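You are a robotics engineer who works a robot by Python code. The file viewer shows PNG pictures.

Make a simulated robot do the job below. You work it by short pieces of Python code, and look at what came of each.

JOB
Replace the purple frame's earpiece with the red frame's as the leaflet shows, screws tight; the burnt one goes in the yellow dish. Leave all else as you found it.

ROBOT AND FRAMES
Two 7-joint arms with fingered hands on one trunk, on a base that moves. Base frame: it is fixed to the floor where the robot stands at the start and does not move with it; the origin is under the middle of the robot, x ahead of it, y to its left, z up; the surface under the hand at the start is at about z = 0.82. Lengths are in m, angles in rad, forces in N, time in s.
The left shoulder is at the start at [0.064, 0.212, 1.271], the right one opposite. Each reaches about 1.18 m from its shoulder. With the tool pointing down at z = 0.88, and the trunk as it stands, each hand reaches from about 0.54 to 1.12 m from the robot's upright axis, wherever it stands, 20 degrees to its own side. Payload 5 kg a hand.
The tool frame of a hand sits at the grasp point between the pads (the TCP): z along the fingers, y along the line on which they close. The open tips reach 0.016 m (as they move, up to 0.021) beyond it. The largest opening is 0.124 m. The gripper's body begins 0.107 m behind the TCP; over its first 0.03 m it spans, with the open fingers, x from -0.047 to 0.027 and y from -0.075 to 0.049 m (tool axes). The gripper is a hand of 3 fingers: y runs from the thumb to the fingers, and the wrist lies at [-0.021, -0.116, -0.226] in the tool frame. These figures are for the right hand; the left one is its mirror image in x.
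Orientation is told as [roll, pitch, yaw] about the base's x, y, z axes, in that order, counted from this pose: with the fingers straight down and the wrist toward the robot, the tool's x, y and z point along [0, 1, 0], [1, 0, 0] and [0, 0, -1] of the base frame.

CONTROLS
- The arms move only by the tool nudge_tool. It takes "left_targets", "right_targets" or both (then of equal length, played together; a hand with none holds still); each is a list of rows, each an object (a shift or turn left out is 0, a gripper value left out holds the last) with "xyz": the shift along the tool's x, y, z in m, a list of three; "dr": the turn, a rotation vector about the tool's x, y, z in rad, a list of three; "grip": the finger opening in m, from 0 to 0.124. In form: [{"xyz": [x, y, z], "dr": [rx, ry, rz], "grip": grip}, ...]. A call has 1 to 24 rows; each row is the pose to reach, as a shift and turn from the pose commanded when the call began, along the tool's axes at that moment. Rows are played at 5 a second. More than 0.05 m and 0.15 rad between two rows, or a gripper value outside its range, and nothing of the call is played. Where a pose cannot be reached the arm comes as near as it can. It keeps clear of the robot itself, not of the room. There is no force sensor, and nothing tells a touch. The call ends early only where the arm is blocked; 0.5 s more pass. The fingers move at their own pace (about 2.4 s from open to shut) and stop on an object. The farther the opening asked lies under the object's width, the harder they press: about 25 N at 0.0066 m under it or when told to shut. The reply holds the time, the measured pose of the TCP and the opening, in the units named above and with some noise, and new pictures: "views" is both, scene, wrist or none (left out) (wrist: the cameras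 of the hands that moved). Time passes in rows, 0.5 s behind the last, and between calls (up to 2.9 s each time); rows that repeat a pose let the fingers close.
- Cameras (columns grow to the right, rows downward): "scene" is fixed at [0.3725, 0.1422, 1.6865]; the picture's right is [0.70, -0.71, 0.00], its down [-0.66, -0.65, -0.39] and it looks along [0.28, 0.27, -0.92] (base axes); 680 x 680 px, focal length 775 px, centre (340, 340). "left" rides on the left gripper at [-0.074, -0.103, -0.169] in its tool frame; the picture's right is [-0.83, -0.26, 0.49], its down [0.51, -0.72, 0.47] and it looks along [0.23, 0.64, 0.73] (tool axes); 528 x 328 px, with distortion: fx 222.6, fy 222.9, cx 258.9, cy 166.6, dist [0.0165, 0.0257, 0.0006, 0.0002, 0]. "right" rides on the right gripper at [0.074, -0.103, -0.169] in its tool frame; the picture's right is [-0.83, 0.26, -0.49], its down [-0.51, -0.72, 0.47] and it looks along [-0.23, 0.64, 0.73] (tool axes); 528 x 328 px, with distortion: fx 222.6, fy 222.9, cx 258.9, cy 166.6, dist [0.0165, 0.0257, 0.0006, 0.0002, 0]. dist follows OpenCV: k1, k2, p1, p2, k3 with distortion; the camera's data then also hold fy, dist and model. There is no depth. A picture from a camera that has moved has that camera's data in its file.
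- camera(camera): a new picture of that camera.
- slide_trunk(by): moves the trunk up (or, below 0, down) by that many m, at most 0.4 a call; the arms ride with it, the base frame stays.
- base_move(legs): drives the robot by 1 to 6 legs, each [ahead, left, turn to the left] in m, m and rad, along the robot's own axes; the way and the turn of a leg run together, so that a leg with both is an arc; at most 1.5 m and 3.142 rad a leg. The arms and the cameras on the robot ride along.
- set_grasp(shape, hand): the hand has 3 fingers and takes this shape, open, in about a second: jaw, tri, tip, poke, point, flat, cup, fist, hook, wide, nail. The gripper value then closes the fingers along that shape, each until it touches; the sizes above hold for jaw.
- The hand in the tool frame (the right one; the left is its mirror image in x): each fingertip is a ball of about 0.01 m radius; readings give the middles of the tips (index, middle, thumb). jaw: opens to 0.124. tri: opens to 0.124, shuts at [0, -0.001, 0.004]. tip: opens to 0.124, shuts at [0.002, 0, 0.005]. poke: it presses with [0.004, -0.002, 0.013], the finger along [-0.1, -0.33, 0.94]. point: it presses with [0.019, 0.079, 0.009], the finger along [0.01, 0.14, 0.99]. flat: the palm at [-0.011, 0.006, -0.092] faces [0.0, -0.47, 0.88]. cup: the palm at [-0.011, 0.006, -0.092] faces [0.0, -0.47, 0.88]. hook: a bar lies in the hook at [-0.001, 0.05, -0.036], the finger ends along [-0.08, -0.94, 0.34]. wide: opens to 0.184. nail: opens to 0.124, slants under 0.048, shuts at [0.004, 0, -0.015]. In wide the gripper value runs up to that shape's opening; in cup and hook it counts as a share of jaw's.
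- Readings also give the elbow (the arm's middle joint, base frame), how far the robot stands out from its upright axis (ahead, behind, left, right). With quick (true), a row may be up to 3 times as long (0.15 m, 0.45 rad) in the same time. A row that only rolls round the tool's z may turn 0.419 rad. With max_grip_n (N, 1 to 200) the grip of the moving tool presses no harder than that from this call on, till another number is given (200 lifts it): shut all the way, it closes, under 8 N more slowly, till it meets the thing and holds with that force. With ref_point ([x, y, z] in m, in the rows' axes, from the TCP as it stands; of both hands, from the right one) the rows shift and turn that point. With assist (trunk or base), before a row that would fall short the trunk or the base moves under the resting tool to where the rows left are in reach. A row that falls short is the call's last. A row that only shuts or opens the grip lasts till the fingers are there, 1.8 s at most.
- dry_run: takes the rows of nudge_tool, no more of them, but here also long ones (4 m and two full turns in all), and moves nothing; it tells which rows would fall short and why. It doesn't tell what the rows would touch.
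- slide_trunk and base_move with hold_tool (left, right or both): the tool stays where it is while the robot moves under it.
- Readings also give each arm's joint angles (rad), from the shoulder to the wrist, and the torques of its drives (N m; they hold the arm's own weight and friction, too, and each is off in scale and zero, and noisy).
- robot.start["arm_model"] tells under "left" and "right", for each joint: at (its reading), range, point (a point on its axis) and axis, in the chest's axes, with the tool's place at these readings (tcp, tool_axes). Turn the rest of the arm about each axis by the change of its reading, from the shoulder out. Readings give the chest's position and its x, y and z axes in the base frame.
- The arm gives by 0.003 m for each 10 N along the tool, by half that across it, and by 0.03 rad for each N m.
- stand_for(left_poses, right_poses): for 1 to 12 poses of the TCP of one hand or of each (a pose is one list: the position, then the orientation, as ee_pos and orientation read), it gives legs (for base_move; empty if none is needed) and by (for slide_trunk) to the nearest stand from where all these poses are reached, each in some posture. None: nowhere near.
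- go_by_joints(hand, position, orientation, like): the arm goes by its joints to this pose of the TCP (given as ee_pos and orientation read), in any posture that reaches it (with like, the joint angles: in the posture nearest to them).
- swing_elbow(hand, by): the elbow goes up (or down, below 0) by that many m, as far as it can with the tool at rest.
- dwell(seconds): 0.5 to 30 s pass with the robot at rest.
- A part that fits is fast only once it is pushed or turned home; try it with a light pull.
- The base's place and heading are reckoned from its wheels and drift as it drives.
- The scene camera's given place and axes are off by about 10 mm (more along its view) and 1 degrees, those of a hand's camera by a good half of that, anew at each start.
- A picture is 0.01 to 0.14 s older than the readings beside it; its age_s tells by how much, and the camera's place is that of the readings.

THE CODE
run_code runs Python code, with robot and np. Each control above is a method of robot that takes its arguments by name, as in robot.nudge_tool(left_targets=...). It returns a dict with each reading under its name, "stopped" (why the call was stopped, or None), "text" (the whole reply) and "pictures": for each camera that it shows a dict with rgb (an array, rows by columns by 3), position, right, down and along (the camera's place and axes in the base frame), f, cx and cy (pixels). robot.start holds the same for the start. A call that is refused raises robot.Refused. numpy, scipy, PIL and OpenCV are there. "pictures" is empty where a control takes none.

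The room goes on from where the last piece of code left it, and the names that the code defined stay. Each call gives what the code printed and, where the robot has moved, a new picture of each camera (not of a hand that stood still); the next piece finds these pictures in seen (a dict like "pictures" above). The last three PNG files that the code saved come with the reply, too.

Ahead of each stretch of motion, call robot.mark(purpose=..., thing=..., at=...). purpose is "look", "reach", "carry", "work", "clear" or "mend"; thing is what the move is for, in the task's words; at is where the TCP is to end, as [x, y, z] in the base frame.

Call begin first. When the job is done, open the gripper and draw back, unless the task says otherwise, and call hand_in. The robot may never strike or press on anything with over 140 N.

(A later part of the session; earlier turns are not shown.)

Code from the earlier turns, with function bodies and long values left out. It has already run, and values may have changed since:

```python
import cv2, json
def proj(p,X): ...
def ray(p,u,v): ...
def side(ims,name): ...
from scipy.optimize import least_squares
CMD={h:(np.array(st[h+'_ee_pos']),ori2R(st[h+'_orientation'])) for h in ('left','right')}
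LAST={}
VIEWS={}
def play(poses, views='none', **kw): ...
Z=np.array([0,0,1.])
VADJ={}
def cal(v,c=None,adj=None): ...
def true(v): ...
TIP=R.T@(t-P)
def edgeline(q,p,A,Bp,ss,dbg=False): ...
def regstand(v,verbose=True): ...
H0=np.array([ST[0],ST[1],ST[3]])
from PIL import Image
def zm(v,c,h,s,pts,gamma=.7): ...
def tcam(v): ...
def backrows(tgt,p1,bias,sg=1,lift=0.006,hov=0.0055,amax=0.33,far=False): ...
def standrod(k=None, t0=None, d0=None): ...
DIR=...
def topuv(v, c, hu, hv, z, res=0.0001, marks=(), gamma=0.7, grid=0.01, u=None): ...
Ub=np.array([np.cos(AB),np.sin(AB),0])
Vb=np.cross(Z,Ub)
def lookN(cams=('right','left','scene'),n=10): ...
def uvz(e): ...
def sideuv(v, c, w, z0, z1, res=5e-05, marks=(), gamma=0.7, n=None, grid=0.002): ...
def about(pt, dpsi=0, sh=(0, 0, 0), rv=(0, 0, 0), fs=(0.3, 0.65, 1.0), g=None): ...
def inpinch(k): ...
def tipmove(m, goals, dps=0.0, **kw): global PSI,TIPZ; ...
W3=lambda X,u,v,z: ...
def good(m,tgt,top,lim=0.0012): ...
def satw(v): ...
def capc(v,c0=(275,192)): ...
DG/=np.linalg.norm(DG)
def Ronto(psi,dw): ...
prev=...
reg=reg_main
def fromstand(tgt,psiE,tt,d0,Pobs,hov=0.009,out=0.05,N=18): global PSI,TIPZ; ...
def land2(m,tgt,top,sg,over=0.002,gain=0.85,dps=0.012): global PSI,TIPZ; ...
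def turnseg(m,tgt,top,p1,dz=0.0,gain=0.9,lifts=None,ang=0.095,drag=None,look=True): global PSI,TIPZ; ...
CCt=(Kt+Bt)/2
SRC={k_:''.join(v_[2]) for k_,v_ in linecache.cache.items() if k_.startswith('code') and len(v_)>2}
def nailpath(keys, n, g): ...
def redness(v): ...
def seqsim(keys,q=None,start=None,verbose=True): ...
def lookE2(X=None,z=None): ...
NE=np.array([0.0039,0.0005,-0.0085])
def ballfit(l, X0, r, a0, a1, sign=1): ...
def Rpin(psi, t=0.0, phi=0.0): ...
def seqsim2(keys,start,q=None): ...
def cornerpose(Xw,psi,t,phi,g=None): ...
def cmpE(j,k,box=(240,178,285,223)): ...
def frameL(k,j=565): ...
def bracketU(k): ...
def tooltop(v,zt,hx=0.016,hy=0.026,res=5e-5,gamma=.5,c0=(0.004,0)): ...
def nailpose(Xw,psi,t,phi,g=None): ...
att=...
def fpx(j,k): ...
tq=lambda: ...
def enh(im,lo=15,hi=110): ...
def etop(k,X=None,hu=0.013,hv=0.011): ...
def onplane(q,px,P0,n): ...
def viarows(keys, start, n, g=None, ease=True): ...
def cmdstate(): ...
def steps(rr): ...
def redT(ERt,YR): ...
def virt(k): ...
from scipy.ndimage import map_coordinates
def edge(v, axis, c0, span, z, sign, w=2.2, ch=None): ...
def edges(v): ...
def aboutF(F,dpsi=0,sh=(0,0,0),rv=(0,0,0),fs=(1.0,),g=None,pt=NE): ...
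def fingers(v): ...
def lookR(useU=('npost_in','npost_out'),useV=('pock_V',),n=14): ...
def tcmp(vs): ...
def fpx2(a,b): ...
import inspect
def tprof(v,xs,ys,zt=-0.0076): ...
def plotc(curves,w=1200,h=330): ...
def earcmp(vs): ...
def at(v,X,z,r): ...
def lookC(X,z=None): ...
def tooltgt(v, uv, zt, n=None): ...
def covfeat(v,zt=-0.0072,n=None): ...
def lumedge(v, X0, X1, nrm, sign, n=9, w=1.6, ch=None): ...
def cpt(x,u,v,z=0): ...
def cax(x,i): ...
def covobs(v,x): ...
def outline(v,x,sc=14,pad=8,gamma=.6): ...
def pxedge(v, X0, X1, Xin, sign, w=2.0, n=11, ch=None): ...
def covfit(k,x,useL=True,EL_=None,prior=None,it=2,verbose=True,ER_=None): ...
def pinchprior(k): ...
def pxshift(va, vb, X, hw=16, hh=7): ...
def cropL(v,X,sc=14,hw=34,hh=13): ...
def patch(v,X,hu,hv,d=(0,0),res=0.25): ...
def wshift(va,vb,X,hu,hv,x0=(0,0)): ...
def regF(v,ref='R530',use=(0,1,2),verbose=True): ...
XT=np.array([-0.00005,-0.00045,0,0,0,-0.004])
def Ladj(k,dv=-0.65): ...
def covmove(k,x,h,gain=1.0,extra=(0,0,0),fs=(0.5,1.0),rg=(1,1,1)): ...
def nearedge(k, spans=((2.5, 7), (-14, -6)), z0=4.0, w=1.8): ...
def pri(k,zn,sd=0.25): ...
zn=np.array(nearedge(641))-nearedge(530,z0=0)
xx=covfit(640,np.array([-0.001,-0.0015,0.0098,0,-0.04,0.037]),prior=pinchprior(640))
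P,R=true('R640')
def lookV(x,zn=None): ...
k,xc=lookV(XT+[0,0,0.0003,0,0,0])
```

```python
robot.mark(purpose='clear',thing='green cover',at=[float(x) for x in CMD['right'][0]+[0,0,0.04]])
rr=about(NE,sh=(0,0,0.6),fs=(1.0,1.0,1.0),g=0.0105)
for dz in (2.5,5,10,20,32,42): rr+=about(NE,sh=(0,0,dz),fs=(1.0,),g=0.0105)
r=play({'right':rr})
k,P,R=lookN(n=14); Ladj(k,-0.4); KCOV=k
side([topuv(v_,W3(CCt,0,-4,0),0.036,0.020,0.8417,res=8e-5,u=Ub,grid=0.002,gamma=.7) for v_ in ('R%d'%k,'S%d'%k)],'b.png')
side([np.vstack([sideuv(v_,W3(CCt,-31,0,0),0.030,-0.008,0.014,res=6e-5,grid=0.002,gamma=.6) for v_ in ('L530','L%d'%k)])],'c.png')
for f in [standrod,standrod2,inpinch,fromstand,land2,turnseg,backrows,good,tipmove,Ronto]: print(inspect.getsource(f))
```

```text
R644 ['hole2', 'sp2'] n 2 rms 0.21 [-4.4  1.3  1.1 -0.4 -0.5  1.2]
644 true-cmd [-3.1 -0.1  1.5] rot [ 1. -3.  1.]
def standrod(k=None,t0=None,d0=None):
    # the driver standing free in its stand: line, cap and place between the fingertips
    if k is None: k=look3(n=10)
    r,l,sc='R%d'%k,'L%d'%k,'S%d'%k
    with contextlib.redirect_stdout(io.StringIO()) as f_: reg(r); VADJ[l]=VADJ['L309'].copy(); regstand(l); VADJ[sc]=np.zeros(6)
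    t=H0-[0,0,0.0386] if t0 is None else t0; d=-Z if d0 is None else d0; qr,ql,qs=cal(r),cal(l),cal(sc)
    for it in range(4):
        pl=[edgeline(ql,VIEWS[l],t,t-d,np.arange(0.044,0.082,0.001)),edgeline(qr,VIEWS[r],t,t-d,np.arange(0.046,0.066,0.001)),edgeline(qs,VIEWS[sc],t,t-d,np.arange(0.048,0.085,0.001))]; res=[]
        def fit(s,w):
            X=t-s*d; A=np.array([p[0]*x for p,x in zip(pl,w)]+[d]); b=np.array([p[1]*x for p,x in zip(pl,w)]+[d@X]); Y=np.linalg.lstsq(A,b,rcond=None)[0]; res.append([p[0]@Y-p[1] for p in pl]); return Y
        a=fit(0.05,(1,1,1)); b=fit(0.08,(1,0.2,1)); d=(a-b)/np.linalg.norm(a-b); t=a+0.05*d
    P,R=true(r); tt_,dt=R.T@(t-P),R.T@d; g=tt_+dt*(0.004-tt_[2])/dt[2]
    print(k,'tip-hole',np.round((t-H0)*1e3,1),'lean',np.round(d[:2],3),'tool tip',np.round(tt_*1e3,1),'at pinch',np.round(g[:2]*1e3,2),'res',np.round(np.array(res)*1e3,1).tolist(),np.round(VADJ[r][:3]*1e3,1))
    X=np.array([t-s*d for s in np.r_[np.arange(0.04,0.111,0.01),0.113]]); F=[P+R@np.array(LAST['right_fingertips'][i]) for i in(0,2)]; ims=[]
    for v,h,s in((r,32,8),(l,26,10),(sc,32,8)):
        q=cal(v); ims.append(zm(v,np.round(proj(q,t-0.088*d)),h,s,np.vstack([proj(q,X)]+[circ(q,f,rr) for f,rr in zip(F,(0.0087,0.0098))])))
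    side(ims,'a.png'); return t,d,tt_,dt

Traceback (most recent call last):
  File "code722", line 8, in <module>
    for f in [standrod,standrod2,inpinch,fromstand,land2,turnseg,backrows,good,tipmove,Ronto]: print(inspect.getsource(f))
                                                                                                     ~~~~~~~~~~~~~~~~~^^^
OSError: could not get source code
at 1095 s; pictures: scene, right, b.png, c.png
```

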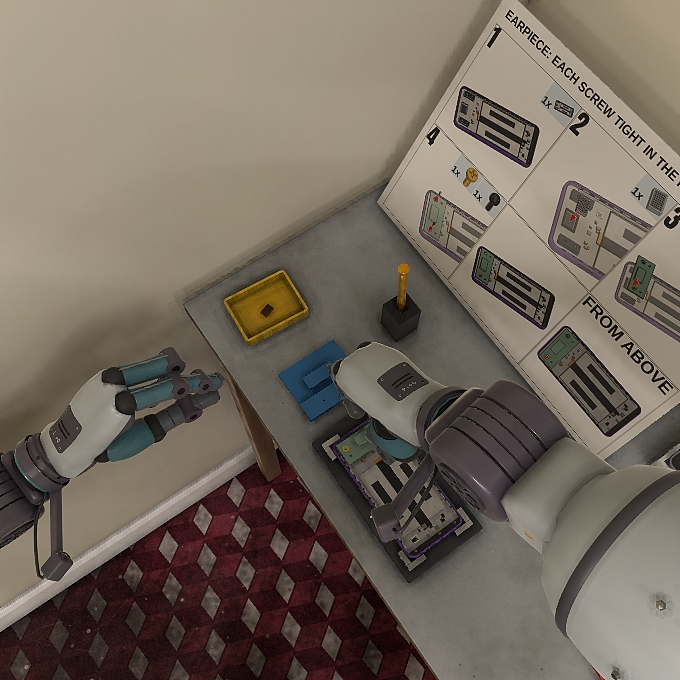

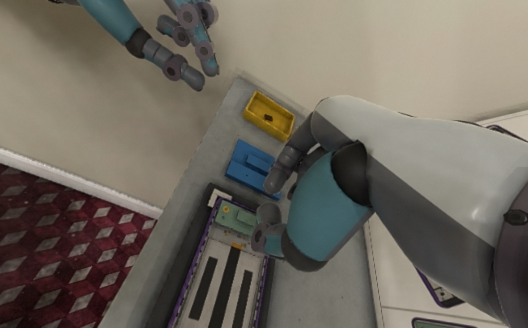

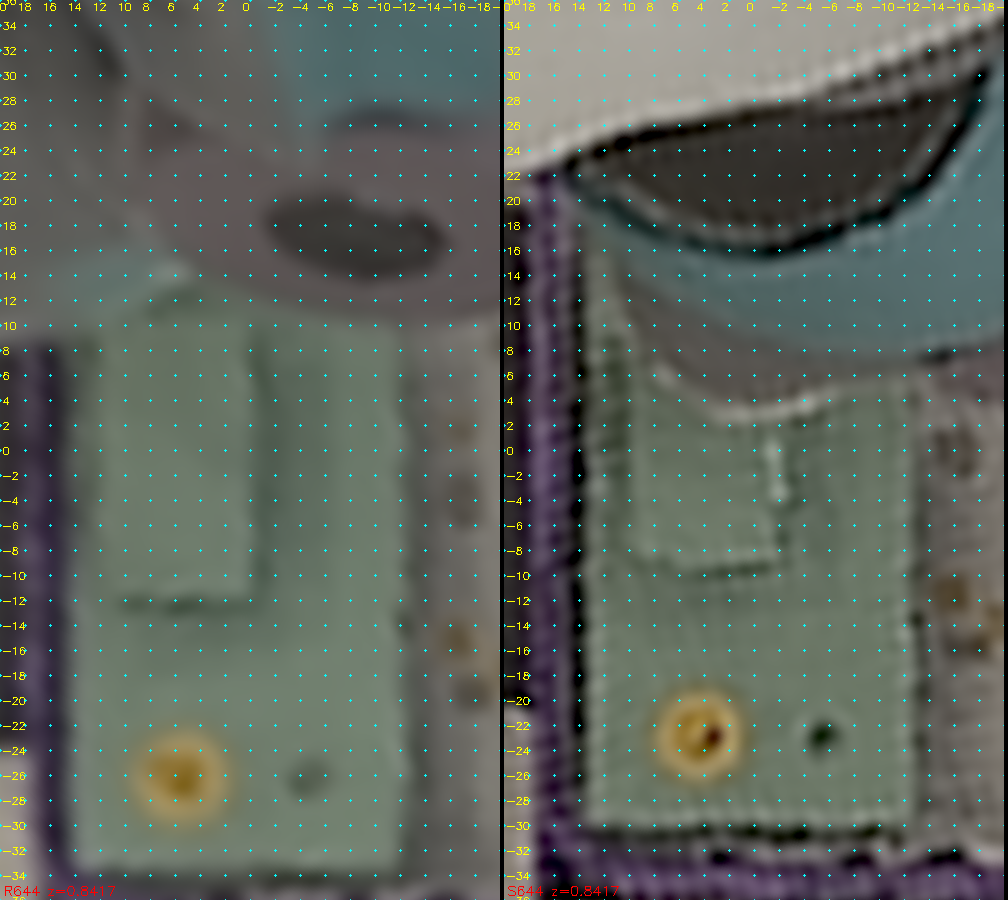

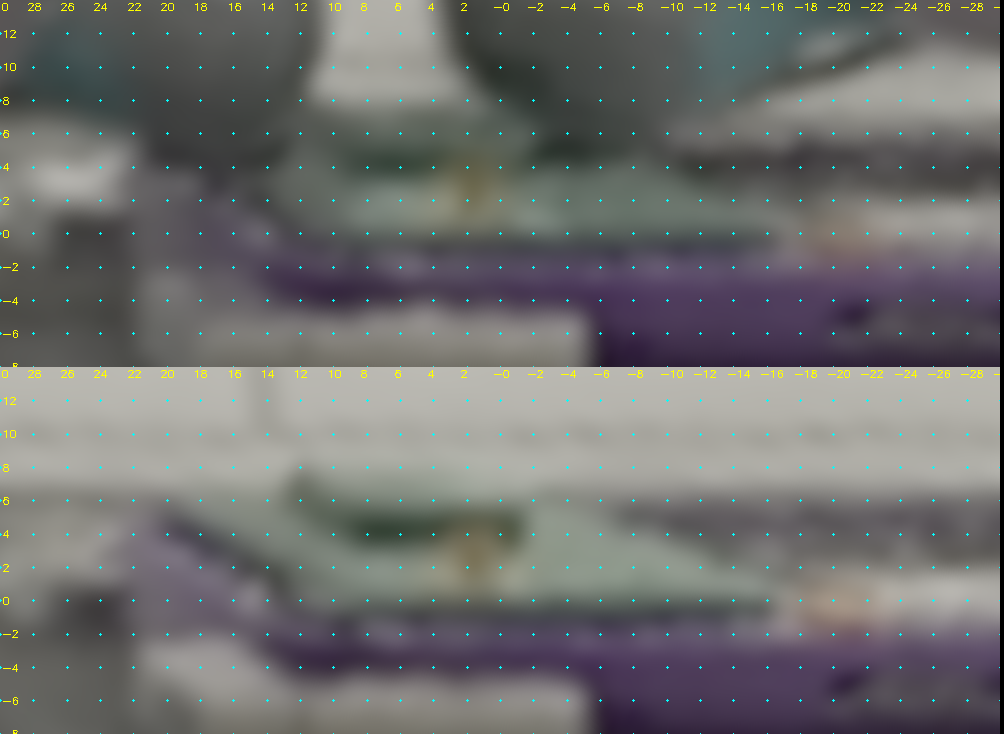

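```python
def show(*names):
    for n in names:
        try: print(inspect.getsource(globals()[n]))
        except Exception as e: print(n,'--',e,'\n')
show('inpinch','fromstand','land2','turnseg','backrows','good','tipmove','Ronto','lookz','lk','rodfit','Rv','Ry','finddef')
```

```text
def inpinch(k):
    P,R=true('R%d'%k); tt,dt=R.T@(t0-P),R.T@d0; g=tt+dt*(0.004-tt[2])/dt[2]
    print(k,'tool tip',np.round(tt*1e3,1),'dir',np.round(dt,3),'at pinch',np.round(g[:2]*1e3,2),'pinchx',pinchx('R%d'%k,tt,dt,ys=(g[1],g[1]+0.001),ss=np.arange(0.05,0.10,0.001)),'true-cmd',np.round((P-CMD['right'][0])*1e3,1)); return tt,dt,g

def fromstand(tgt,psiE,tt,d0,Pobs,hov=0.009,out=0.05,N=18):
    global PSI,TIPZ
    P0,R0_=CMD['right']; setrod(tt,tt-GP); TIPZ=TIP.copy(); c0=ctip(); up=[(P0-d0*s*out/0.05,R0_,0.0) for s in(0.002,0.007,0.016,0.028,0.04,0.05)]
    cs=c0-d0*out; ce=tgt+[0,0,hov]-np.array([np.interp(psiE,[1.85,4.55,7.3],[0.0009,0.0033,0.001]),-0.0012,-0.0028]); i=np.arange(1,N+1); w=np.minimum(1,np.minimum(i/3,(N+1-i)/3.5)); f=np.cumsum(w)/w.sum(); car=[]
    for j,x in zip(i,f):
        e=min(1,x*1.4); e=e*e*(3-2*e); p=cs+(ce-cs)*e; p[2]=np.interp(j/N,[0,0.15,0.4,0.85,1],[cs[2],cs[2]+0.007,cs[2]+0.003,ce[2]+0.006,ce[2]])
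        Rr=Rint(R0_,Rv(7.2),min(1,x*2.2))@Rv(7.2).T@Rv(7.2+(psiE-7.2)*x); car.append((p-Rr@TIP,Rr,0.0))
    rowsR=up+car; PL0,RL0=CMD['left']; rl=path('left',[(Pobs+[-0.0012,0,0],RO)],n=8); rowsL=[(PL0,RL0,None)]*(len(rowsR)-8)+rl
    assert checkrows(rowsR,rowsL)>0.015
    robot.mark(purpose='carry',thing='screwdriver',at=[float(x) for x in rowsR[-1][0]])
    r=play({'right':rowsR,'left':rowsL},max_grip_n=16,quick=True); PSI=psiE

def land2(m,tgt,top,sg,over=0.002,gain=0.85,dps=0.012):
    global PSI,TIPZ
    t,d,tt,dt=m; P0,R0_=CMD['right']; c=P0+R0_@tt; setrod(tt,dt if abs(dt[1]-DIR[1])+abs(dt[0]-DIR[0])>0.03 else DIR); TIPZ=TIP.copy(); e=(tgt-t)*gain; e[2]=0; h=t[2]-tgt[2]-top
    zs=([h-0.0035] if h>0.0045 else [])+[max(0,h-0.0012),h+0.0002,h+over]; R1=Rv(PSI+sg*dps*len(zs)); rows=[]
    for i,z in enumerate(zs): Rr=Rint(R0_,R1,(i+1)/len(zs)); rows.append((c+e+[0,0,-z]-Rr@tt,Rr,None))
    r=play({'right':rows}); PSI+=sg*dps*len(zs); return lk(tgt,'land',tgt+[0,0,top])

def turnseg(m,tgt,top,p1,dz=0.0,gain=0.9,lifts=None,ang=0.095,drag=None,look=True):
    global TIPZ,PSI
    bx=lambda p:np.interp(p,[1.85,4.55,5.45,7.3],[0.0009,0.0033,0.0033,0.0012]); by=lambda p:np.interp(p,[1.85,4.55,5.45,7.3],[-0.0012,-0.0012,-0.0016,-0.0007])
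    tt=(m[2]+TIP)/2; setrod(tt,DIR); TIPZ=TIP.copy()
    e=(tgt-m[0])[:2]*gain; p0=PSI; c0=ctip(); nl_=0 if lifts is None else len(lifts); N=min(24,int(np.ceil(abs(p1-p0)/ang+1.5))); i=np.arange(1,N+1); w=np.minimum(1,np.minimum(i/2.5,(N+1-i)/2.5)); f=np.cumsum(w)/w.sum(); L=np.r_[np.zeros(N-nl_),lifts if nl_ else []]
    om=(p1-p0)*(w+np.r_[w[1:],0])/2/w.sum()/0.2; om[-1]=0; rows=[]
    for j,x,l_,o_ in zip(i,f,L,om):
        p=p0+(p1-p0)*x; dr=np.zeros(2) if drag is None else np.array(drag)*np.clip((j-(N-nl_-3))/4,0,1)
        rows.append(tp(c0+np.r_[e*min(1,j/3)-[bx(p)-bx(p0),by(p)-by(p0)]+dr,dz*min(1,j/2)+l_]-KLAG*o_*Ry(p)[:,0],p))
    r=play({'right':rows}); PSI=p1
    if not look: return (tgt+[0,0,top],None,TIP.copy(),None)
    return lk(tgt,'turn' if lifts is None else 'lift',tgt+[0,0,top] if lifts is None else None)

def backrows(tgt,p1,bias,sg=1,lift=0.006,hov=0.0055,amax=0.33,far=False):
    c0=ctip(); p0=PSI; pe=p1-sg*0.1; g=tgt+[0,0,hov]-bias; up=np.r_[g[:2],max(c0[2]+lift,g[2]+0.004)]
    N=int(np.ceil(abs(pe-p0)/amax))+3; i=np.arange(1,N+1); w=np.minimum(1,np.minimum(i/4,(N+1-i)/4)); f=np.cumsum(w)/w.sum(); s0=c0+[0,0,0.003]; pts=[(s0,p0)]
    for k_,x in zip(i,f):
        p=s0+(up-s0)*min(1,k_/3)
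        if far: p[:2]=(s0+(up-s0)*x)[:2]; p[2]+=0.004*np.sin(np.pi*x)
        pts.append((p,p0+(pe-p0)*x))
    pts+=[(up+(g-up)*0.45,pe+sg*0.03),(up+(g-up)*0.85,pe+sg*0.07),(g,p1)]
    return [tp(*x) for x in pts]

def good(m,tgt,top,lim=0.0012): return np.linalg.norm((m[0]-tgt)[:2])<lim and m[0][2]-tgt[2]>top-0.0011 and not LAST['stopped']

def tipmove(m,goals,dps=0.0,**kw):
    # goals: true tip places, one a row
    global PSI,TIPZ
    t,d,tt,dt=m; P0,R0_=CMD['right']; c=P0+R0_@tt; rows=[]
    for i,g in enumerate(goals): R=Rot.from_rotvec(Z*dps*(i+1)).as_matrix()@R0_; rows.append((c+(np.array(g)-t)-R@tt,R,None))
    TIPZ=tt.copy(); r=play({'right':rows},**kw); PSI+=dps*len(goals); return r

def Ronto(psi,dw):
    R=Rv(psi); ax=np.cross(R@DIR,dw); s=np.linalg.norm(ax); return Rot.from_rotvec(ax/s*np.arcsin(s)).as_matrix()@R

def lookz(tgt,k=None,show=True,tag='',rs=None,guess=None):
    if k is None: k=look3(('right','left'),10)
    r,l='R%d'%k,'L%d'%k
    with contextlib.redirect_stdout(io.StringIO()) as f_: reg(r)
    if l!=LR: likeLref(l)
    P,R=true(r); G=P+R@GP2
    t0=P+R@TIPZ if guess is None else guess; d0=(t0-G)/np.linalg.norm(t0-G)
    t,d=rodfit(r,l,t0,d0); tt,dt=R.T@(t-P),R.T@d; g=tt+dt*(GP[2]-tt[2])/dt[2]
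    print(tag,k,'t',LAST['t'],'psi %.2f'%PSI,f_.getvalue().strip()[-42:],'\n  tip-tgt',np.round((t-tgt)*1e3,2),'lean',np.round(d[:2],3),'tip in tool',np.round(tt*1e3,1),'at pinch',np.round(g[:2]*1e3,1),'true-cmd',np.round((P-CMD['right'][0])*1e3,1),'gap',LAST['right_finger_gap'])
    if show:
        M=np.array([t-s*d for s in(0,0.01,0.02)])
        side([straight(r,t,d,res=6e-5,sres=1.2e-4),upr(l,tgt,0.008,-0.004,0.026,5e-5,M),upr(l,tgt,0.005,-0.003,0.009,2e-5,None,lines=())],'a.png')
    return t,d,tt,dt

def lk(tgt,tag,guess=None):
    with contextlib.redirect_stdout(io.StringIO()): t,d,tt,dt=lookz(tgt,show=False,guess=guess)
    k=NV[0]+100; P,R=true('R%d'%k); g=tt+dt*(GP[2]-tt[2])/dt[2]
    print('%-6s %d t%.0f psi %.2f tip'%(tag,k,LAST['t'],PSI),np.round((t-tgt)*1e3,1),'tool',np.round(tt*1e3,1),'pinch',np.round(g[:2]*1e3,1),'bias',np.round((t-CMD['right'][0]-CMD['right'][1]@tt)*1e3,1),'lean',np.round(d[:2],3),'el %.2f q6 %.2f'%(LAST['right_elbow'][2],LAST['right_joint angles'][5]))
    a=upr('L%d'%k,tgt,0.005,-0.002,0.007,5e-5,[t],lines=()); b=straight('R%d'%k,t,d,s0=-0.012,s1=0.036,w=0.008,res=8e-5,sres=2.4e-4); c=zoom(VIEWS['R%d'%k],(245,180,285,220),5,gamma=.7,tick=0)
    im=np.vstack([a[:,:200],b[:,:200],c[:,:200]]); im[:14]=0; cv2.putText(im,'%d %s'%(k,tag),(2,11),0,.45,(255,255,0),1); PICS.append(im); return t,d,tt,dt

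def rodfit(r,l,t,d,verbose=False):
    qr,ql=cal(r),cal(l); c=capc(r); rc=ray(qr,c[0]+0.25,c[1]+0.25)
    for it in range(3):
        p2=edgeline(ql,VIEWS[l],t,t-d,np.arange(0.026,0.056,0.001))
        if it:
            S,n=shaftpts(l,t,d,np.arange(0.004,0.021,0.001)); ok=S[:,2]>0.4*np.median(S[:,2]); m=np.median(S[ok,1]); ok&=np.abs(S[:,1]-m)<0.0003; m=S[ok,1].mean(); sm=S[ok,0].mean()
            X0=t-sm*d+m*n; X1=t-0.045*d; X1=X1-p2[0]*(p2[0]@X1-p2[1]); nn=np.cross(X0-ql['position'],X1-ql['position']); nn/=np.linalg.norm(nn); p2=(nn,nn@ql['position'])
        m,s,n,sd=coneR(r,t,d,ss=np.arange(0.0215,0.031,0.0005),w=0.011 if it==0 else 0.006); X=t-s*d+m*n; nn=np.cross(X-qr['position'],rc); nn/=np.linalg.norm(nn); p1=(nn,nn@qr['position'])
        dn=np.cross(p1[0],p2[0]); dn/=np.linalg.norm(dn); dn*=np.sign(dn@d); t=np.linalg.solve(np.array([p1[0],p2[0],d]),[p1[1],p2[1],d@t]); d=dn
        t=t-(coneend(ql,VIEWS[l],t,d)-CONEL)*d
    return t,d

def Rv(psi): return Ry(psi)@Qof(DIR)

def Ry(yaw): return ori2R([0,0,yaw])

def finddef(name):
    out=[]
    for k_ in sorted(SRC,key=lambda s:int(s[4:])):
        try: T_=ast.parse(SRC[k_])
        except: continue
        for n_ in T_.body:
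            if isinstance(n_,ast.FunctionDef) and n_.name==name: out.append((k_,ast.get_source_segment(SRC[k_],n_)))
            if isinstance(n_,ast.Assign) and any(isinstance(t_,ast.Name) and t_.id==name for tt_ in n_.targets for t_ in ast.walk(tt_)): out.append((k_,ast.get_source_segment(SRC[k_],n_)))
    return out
at 1095 s; pictures: none, as the robot has not moved
```

```python
ks=sorted(SRC,key=lambda s:int(s[4:])); print(ks[0],ks[-1],len(ks))
print('fromstand',[k_ for k_ in ks if 'fromstand(' in SRC[k_]]); print('set_grasp',[k_ for k_ in ks if 'set_grasp' in SRC[k_]]); print('turnseg',[k_ for k_ in ks if 'turnseg(' in SRC[k_]]); print('tostand',[k_ for k_ in ks if 'tostand(' in SRC[k_]])
last=[k_ for k_ in ks if 'fromstand(' in SRC[k_]][-1]; i=ks.index(last)
for k_ in ks[i-6:i+5]: print('-----',k_); print(SRC[k_][:2600])
```

```text
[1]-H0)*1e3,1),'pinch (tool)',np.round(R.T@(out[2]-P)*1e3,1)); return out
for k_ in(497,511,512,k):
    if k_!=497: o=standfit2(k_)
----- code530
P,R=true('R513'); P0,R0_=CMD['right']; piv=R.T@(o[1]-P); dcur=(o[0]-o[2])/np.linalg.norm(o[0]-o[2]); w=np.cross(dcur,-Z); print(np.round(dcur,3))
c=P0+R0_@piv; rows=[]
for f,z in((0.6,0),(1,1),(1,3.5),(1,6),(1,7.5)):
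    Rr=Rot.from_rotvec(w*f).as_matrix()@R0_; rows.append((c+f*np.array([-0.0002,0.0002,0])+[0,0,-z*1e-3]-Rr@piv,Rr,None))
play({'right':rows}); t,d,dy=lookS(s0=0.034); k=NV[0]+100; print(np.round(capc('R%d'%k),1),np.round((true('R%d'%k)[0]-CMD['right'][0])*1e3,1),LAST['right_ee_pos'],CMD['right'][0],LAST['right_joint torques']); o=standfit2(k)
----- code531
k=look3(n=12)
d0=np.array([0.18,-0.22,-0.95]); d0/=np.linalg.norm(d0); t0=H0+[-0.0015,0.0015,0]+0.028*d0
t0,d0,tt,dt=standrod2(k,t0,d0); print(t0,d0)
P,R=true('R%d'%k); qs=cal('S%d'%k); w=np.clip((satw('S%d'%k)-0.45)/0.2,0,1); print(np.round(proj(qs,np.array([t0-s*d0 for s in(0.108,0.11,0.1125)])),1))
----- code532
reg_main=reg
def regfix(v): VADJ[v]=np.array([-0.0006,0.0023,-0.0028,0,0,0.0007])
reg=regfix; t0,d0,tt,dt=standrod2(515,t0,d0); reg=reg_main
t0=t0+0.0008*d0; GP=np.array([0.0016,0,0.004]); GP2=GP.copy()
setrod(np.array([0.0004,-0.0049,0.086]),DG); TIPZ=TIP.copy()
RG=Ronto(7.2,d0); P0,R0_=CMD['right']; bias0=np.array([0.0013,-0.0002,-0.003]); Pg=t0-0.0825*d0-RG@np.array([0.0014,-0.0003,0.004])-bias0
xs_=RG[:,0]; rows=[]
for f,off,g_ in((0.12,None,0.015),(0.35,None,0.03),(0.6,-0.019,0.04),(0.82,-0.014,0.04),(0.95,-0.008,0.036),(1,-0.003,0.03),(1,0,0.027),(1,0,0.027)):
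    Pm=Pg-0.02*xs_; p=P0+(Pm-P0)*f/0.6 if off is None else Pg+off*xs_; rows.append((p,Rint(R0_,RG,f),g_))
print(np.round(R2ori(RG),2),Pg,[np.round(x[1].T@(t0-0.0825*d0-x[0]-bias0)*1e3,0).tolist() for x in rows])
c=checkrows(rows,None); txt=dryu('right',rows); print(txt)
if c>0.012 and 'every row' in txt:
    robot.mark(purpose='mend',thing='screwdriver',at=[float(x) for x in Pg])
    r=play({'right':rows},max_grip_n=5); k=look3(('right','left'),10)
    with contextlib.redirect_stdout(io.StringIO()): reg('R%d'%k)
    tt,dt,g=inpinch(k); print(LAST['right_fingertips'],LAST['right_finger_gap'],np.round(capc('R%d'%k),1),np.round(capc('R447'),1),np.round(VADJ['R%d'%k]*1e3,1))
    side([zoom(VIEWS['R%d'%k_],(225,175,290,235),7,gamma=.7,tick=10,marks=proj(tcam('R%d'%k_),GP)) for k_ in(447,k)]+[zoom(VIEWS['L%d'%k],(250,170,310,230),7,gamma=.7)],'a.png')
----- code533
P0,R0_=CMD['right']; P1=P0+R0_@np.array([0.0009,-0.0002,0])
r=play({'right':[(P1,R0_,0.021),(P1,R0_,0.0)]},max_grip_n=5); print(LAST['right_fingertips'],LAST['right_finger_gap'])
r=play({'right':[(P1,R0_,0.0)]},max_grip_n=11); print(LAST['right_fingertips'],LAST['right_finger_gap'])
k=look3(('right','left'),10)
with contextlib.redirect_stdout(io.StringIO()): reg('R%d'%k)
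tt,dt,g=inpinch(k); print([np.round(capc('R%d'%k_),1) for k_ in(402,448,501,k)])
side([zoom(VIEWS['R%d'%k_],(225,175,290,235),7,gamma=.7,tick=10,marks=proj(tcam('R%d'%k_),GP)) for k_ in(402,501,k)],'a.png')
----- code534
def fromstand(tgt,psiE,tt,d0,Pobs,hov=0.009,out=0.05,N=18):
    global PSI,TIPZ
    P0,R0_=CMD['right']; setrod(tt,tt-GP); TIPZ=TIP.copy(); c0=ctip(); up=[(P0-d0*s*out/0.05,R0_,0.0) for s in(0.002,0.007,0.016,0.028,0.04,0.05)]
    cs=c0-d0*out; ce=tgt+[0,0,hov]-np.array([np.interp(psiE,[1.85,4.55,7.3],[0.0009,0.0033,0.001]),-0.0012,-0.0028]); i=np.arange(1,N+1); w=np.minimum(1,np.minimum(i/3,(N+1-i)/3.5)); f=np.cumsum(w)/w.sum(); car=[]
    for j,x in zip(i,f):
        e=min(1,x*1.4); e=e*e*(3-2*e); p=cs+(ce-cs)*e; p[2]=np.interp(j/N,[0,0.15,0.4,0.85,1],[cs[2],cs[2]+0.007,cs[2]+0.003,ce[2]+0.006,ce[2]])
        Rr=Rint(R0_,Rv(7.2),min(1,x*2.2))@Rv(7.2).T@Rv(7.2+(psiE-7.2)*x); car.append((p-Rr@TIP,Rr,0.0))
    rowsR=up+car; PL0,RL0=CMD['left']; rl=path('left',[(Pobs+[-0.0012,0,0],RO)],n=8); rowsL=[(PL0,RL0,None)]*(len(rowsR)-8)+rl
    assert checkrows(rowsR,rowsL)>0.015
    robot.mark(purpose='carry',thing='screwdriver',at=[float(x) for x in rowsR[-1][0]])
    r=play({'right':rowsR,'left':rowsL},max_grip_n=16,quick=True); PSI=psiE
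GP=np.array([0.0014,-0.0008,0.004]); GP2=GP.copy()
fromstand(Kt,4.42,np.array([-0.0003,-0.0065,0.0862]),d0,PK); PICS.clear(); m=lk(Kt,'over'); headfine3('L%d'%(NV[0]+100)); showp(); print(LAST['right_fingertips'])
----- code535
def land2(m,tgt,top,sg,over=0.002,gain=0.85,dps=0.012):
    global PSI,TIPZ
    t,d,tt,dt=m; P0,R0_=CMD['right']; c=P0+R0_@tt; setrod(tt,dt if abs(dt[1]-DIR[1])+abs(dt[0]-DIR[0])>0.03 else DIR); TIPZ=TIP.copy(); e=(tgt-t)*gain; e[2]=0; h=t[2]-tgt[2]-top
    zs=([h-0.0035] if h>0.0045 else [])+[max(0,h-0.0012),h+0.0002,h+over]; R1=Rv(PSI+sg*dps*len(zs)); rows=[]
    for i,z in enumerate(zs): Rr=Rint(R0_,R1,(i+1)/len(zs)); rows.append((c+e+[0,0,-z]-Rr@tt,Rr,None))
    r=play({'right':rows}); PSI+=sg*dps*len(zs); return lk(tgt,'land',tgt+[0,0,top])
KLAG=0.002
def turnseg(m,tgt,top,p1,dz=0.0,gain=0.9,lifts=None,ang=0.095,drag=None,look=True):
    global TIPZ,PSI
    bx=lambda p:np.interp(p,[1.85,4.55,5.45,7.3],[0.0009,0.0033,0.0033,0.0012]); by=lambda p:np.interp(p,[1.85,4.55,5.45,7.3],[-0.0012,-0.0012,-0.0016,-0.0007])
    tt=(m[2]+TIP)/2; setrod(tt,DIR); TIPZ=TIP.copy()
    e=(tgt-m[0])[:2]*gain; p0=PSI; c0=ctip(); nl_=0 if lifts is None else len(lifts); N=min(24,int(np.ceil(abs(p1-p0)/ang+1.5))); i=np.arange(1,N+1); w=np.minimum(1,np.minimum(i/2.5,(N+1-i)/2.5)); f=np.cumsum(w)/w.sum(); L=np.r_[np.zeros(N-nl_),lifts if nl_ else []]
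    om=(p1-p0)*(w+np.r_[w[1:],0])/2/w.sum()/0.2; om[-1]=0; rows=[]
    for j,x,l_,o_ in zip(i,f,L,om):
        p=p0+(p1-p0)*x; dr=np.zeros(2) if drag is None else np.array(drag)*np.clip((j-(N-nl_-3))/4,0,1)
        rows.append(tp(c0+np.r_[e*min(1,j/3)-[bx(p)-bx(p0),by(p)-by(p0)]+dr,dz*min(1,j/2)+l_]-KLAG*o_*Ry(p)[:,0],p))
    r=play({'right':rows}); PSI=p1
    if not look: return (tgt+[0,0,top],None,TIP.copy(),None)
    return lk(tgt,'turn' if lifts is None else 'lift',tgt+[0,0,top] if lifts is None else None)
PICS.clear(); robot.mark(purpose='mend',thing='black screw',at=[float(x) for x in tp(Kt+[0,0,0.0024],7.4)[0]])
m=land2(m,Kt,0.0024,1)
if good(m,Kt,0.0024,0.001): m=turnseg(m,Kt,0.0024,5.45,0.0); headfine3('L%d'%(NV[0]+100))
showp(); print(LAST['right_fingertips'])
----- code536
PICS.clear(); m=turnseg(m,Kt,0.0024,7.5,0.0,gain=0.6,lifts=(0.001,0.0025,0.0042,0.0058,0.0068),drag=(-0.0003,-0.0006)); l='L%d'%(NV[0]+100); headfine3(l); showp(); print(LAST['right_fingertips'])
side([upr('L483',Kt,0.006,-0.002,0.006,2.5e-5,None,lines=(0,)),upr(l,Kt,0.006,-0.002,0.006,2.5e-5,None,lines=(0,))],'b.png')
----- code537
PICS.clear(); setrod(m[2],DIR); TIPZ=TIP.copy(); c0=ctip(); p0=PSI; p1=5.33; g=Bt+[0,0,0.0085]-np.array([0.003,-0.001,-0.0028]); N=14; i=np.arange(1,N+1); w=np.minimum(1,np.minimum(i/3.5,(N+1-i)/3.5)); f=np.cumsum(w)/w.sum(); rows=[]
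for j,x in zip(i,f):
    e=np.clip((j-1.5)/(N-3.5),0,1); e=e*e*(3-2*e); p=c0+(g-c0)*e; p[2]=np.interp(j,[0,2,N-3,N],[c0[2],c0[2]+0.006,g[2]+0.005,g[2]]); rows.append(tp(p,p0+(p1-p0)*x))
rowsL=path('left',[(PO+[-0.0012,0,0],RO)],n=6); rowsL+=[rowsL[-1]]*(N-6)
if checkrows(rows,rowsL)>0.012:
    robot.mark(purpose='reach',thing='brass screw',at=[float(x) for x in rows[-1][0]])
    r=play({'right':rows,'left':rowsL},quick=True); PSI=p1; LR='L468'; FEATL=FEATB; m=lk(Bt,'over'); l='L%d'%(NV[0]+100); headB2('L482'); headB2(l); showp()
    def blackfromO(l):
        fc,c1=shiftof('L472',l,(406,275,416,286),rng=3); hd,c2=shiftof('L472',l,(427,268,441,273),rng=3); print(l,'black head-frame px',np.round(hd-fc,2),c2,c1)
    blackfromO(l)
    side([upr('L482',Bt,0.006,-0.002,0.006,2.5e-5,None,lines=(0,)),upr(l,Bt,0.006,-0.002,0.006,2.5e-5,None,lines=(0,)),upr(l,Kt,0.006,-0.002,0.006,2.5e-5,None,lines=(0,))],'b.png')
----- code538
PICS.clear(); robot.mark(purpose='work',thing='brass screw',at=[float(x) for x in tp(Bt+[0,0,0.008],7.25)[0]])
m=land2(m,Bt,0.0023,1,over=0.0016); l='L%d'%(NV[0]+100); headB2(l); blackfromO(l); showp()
at 1095 s; pictures: none, as the robot has not moved
```

```python
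print('fromstand',[k_ for k_ in ks if 'fromstand(' in SRC[k_]]); print('set_grasp',[k_ for k_ in ks if 'set_grasp' in SRC[k_]]); print('turnseg',[k_ for k_ in ks if 'turnseg(' in SRC[k_]]); print('tostand',[k_ for k_ in ks if 'tostand(' in SRC[k_]]); print('inpinch',[k_ for k_ in ks if 'inpinch(' in SRC[k_]])
prev=[k_ for k_ in ks if 'fromstand(' in SRC[k_]][-2]; i=ks.index(prev)
for k_ in ks[i-4:i+1]: print('-----',k_); print(SRC[k_][:2200])
```

```text
fromstand ['code534']
set_grasp ['code7', 'code17', 'code18', 'code27', 'code102', 'code119', 'code123', 'code138', 'code233', 'code238', 'code283', 'code286', 'code359', 'code369', 'code397', 'code463', 'code545']
turnseg ['code496', 'code497', 'code498', 'code499', 'code500', 'code504', 'code520', 'code523', 'code535', 'code536', 'code539']
tostand ['code525', 'code541']
inpinch ['code464', 'code465', 'code466', 'code515', 'code516', 'code532', 'code533']
Traceback (most recent call last):
  File "code726", line 2, in <module>
    prev=[k_ for k_ in ks if 'fromstand(' in SRC[k_]][-2]; i=ks.index(prev)
         ~~~~~~~~~~~~~~~~~~~~~~~~~~~~~~~~~~~~~~~~~~~~^^^^
IndexError: list index out of range
at 1095 s; pictures: none, as the robot has not moved
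```

```python
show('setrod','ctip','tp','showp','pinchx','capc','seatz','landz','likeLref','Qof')
def standrodB(r,l,sc,t,d,wl=0.5):
    qr,ql,qs=cal(r),cal(l),cal(sc)
    for it in range(4):
        pl=[edgeline(ql,VIEWS[l],t,t-d,np.arange(0.052,0.095,0.001)),edgeline(qr,VIEWS[r],t,t-d,np.arange(0.052,0.095,0.001)),edgeline(qs,VIEWS[sc],t,t-d,np.arange(0.054,0.095,0.001))]; res=[]
        def fit(s,w):
            X=t-s*d; A=np.array([p[0]*x for p,x in zip(pl,w)]+[d]); b=np.array([p[1]*x for p,x in zip(pl,w)]+[d@X]); Y=np.linalg.lstsq(A,b,rcond=None)[0]; res.append([p[0]@Y-p[1] for p in pl]); return Y
        a=fit(0.055,(wl,1,1)); b=fit(0.09,(wl,1,1)); d=(a-b)/np.linalg.norm(a-b); t=a+0.055*d
    print('tip-hole',np.round((t-H0)*1e3,1),'lean',np.round(d[:2],3),'grip point',np.round(t-0.0825*d,4),'res',np.round(np.array(res)*1e3,1).tolist()); return t,d
reg('R629'); VADJ['L629']=VADJ['L538'].copy(); regstand('L629')
t0,d0=standrodB('R629','L629','S629',H0-[0,0,0.046],-Z)
for k_ in (626,627):
    VADJ['L%d'%k_]=VADJ['L538'].copy(); regstand('L%d'%k_); standrodB('R%d'%k_,'L%d'%k_,'S%d'%k_,t0,d0)
X=np.array([t0-s*d0 for s in np.r_[np.arange(0.05,0.111,0.01),0.113]])
side([zm(v,np.round(proj(cal(v),t0-0.08*d0)),h,s,proj(cal(v),X)) for v,h,s in (('R629',50,6),('L629',26,11),('S644',36,8))],'a.png')
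print(TIP,DIR,DG)
```

```text
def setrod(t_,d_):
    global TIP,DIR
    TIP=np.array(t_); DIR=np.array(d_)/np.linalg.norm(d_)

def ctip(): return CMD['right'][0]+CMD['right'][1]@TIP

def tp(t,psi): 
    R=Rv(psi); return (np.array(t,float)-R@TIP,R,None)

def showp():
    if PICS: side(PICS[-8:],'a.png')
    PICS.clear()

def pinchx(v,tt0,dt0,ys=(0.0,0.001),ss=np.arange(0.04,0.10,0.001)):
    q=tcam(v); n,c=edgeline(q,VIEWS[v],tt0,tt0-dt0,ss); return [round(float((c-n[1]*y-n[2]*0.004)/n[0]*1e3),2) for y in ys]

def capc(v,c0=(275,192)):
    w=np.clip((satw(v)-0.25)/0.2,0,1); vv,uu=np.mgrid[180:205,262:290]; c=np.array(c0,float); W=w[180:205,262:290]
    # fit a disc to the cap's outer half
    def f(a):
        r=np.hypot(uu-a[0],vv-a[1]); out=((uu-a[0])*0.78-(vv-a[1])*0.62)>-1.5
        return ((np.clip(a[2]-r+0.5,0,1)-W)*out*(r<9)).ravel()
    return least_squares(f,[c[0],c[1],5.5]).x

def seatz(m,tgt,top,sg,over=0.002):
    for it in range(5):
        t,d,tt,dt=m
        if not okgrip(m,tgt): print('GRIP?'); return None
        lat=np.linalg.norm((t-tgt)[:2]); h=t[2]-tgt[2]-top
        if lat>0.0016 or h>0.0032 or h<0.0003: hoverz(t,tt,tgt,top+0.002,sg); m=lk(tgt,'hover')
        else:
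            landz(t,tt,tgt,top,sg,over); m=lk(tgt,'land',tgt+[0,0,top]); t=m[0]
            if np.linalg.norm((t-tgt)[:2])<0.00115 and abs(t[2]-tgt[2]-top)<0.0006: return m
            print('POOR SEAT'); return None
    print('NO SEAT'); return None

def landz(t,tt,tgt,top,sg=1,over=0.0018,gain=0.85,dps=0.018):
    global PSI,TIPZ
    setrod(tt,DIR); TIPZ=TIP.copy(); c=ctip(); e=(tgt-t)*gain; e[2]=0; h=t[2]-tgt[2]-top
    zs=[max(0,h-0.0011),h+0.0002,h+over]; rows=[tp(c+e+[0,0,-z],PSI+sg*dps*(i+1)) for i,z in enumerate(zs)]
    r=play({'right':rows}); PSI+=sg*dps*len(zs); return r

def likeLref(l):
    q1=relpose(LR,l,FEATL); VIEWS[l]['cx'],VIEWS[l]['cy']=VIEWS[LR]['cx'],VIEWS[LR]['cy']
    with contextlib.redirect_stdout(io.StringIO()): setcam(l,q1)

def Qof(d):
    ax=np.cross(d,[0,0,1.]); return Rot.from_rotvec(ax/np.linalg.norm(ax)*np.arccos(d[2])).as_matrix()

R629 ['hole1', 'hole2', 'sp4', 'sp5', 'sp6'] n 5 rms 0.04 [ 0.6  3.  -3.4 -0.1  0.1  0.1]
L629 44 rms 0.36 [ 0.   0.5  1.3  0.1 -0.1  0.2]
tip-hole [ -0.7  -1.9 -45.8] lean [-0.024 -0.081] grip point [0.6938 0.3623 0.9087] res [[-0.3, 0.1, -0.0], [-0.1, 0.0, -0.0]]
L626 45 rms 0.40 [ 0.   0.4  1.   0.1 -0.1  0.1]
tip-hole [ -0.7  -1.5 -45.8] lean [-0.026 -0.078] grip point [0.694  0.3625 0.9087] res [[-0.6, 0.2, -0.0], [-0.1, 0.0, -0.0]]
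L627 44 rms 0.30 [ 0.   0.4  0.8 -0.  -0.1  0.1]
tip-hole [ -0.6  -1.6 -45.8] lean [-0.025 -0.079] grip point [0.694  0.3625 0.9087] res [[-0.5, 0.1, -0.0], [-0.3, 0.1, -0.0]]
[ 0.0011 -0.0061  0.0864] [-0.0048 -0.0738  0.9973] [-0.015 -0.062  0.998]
at 1095 s; pictures: a.png
```

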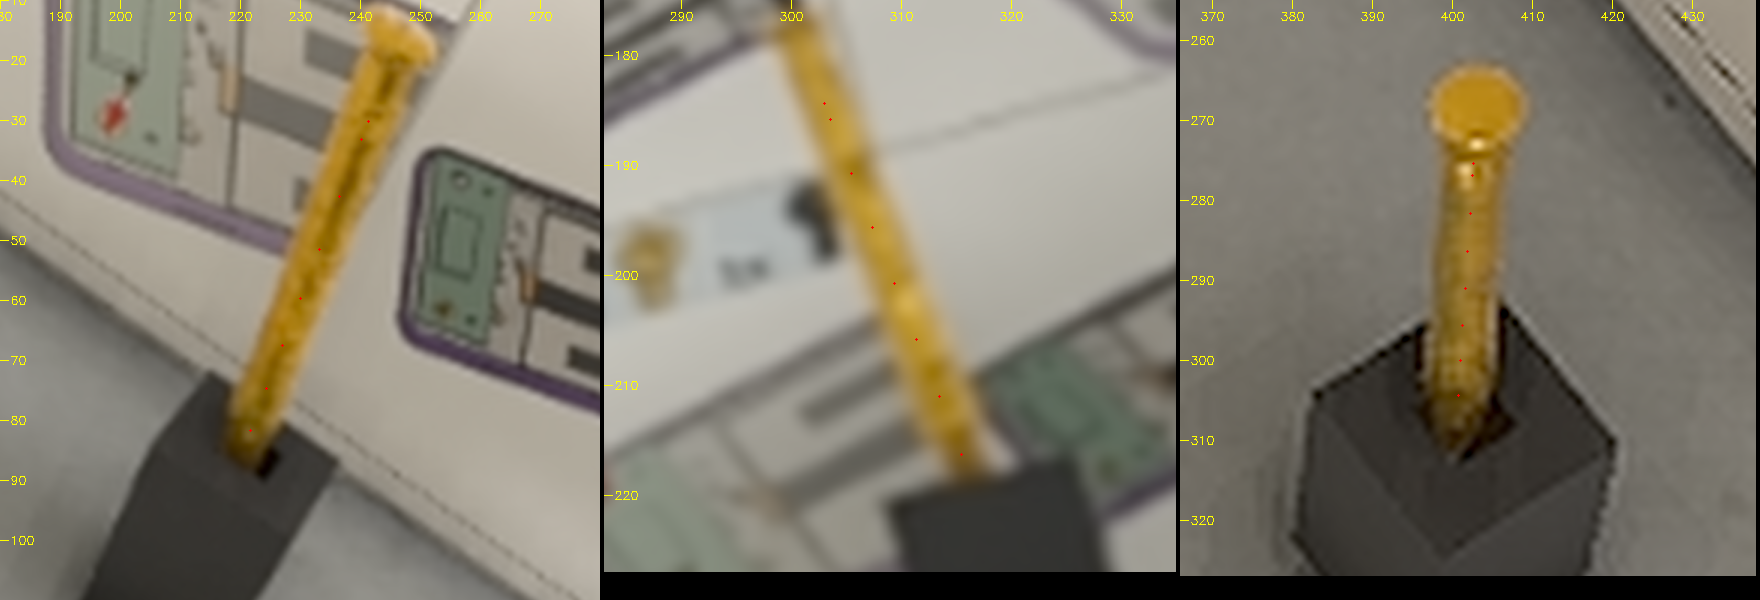

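```python
print([v for v in VIEWS if v[0]=='S'][:12])
im0=robot.start['pictures']['scene']['rgb']
def crop(im,box,sc=7): return cv2.resize(np.asarray(im)[box[1]:box[3],box[0]:box[2]].astype(np.uint8),None,fx=sc,fy=sc,interpolation=cv2.INTER_LANCZOS4)
box=(378,255,425,345); ims=[crop(im0,box)]
for v_ in ('S445','S528','S538','S644'):
    if v_ in VIEWS: i_=crop(np.clip(VIEWS[v_]['fl'],0,255),box); cv2.putText(i_,v_,(5,15),0,.5,(255,0,0)); ims.append(i_)
side(ims,'a.png'); print(np.round(proj(cal('S644'),np.array([t0-s*d0 for s in(0.108,0.11,0.1125,0.12,0.125)])),1)); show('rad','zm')
```

```text
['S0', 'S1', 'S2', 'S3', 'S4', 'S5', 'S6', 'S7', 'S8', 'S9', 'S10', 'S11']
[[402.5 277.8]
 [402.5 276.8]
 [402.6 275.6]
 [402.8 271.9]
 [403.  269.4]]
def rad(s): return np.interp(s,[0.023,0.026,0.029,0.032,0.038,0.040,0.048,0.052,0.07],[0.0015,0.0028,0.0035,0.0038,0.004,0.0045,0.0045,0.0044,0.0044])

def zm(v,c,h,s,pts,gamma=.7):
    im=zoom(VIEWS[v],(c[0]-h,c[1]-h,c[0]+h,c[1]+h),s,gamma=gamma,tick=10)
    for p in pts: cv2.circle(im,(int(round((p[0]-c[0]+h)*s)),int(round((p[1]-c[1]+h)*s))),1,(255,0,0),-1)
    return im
at 1095 s; pictures: a.png
```

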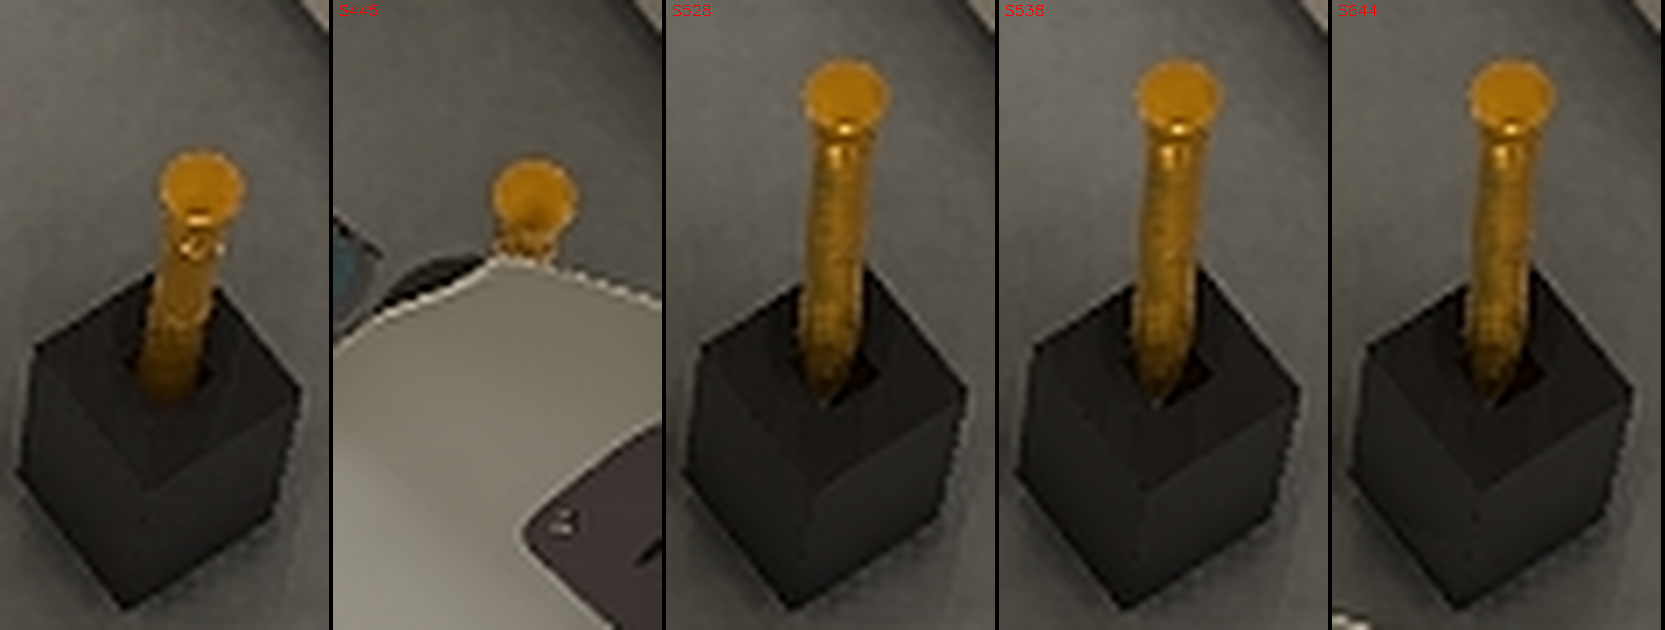

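```python
def sray(q,uv,t,d):
    r_=ray(q,*uv); r_=r_/np.linalg.norm(r_); A=np.c_[-d,-r_]; s=np.linalg.lstsq(A,q['position']-t,rcond=None)[0]; return round(float(s[0]),4),round(float(np.linalg.norm(A@s-(q['position']-t))*1e3),2)
for v_ in ('R524','R525','R526','R527'): c=capc(v_); print(v_,np.round(c,1),sray(tcam(v_),c[:2]+0.25,TIP,DIR))
def discfit(v,c0,r0,up):
    w=np.clip((satw(v)-0.3)/0.25,0,1); vv,uu=np.mgrid[int(c0[1])-12:int(c0[1])+13,int(c0[0])-12:int(c0[0])+13]; W_=w[vv,uu]
    def f(a):
        r=np.hypot(uu-a[0],vv-a[1]); out=((uu-a[0])*up[0]+(vv-a[1])*up[1])>-1.5
        return ((np.clip(a[2]-r+0.5,0,1)-W_)*out*(r<r0+3)).ravel()
    return least_squares(f,[c0[0],c0[1],r0]).x
cs_=discfit('S644',(403,268),5.5,(0,-1)); print(cs_,sray(cal('S644'),cs_[:2],t0,d0))
print(sray(cal('R629'),(247,16),t0,d0)); 
VIEWS.setdefault('S0',None); c0_=discfit('S0',(406,281),5.5,(0,-1)); print(c0_)
side([zm(v,np.round(proj(cal(v),t0-0.122*d0)),h,s,proj(cal(v),np.array([t0-s_*d0 for s_ in (0.11,0.115,0.12,0.125,0.13)]))) for v,h,s in (('R629',14,16),('L629',10,22),('S644',14,16))],'a.png')
```

```text
R524 [275.7 194.7   7.3] (0.1106, 0.33)
R525 [275.8 194.8   7.1] (0.1106, 0.46)
R526 [275.8 194.9   7.1] (0.1105, 0.46)
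R527 [275.7 194.9   7.2] (0.1105, 0.47)
[403.1997 268.9504   6.0624] (0.1259, 0.18)
(0.1265, 0.3)
[406.2792 282.0531   6.0589]
at 1095 s; pictures: a.png
```

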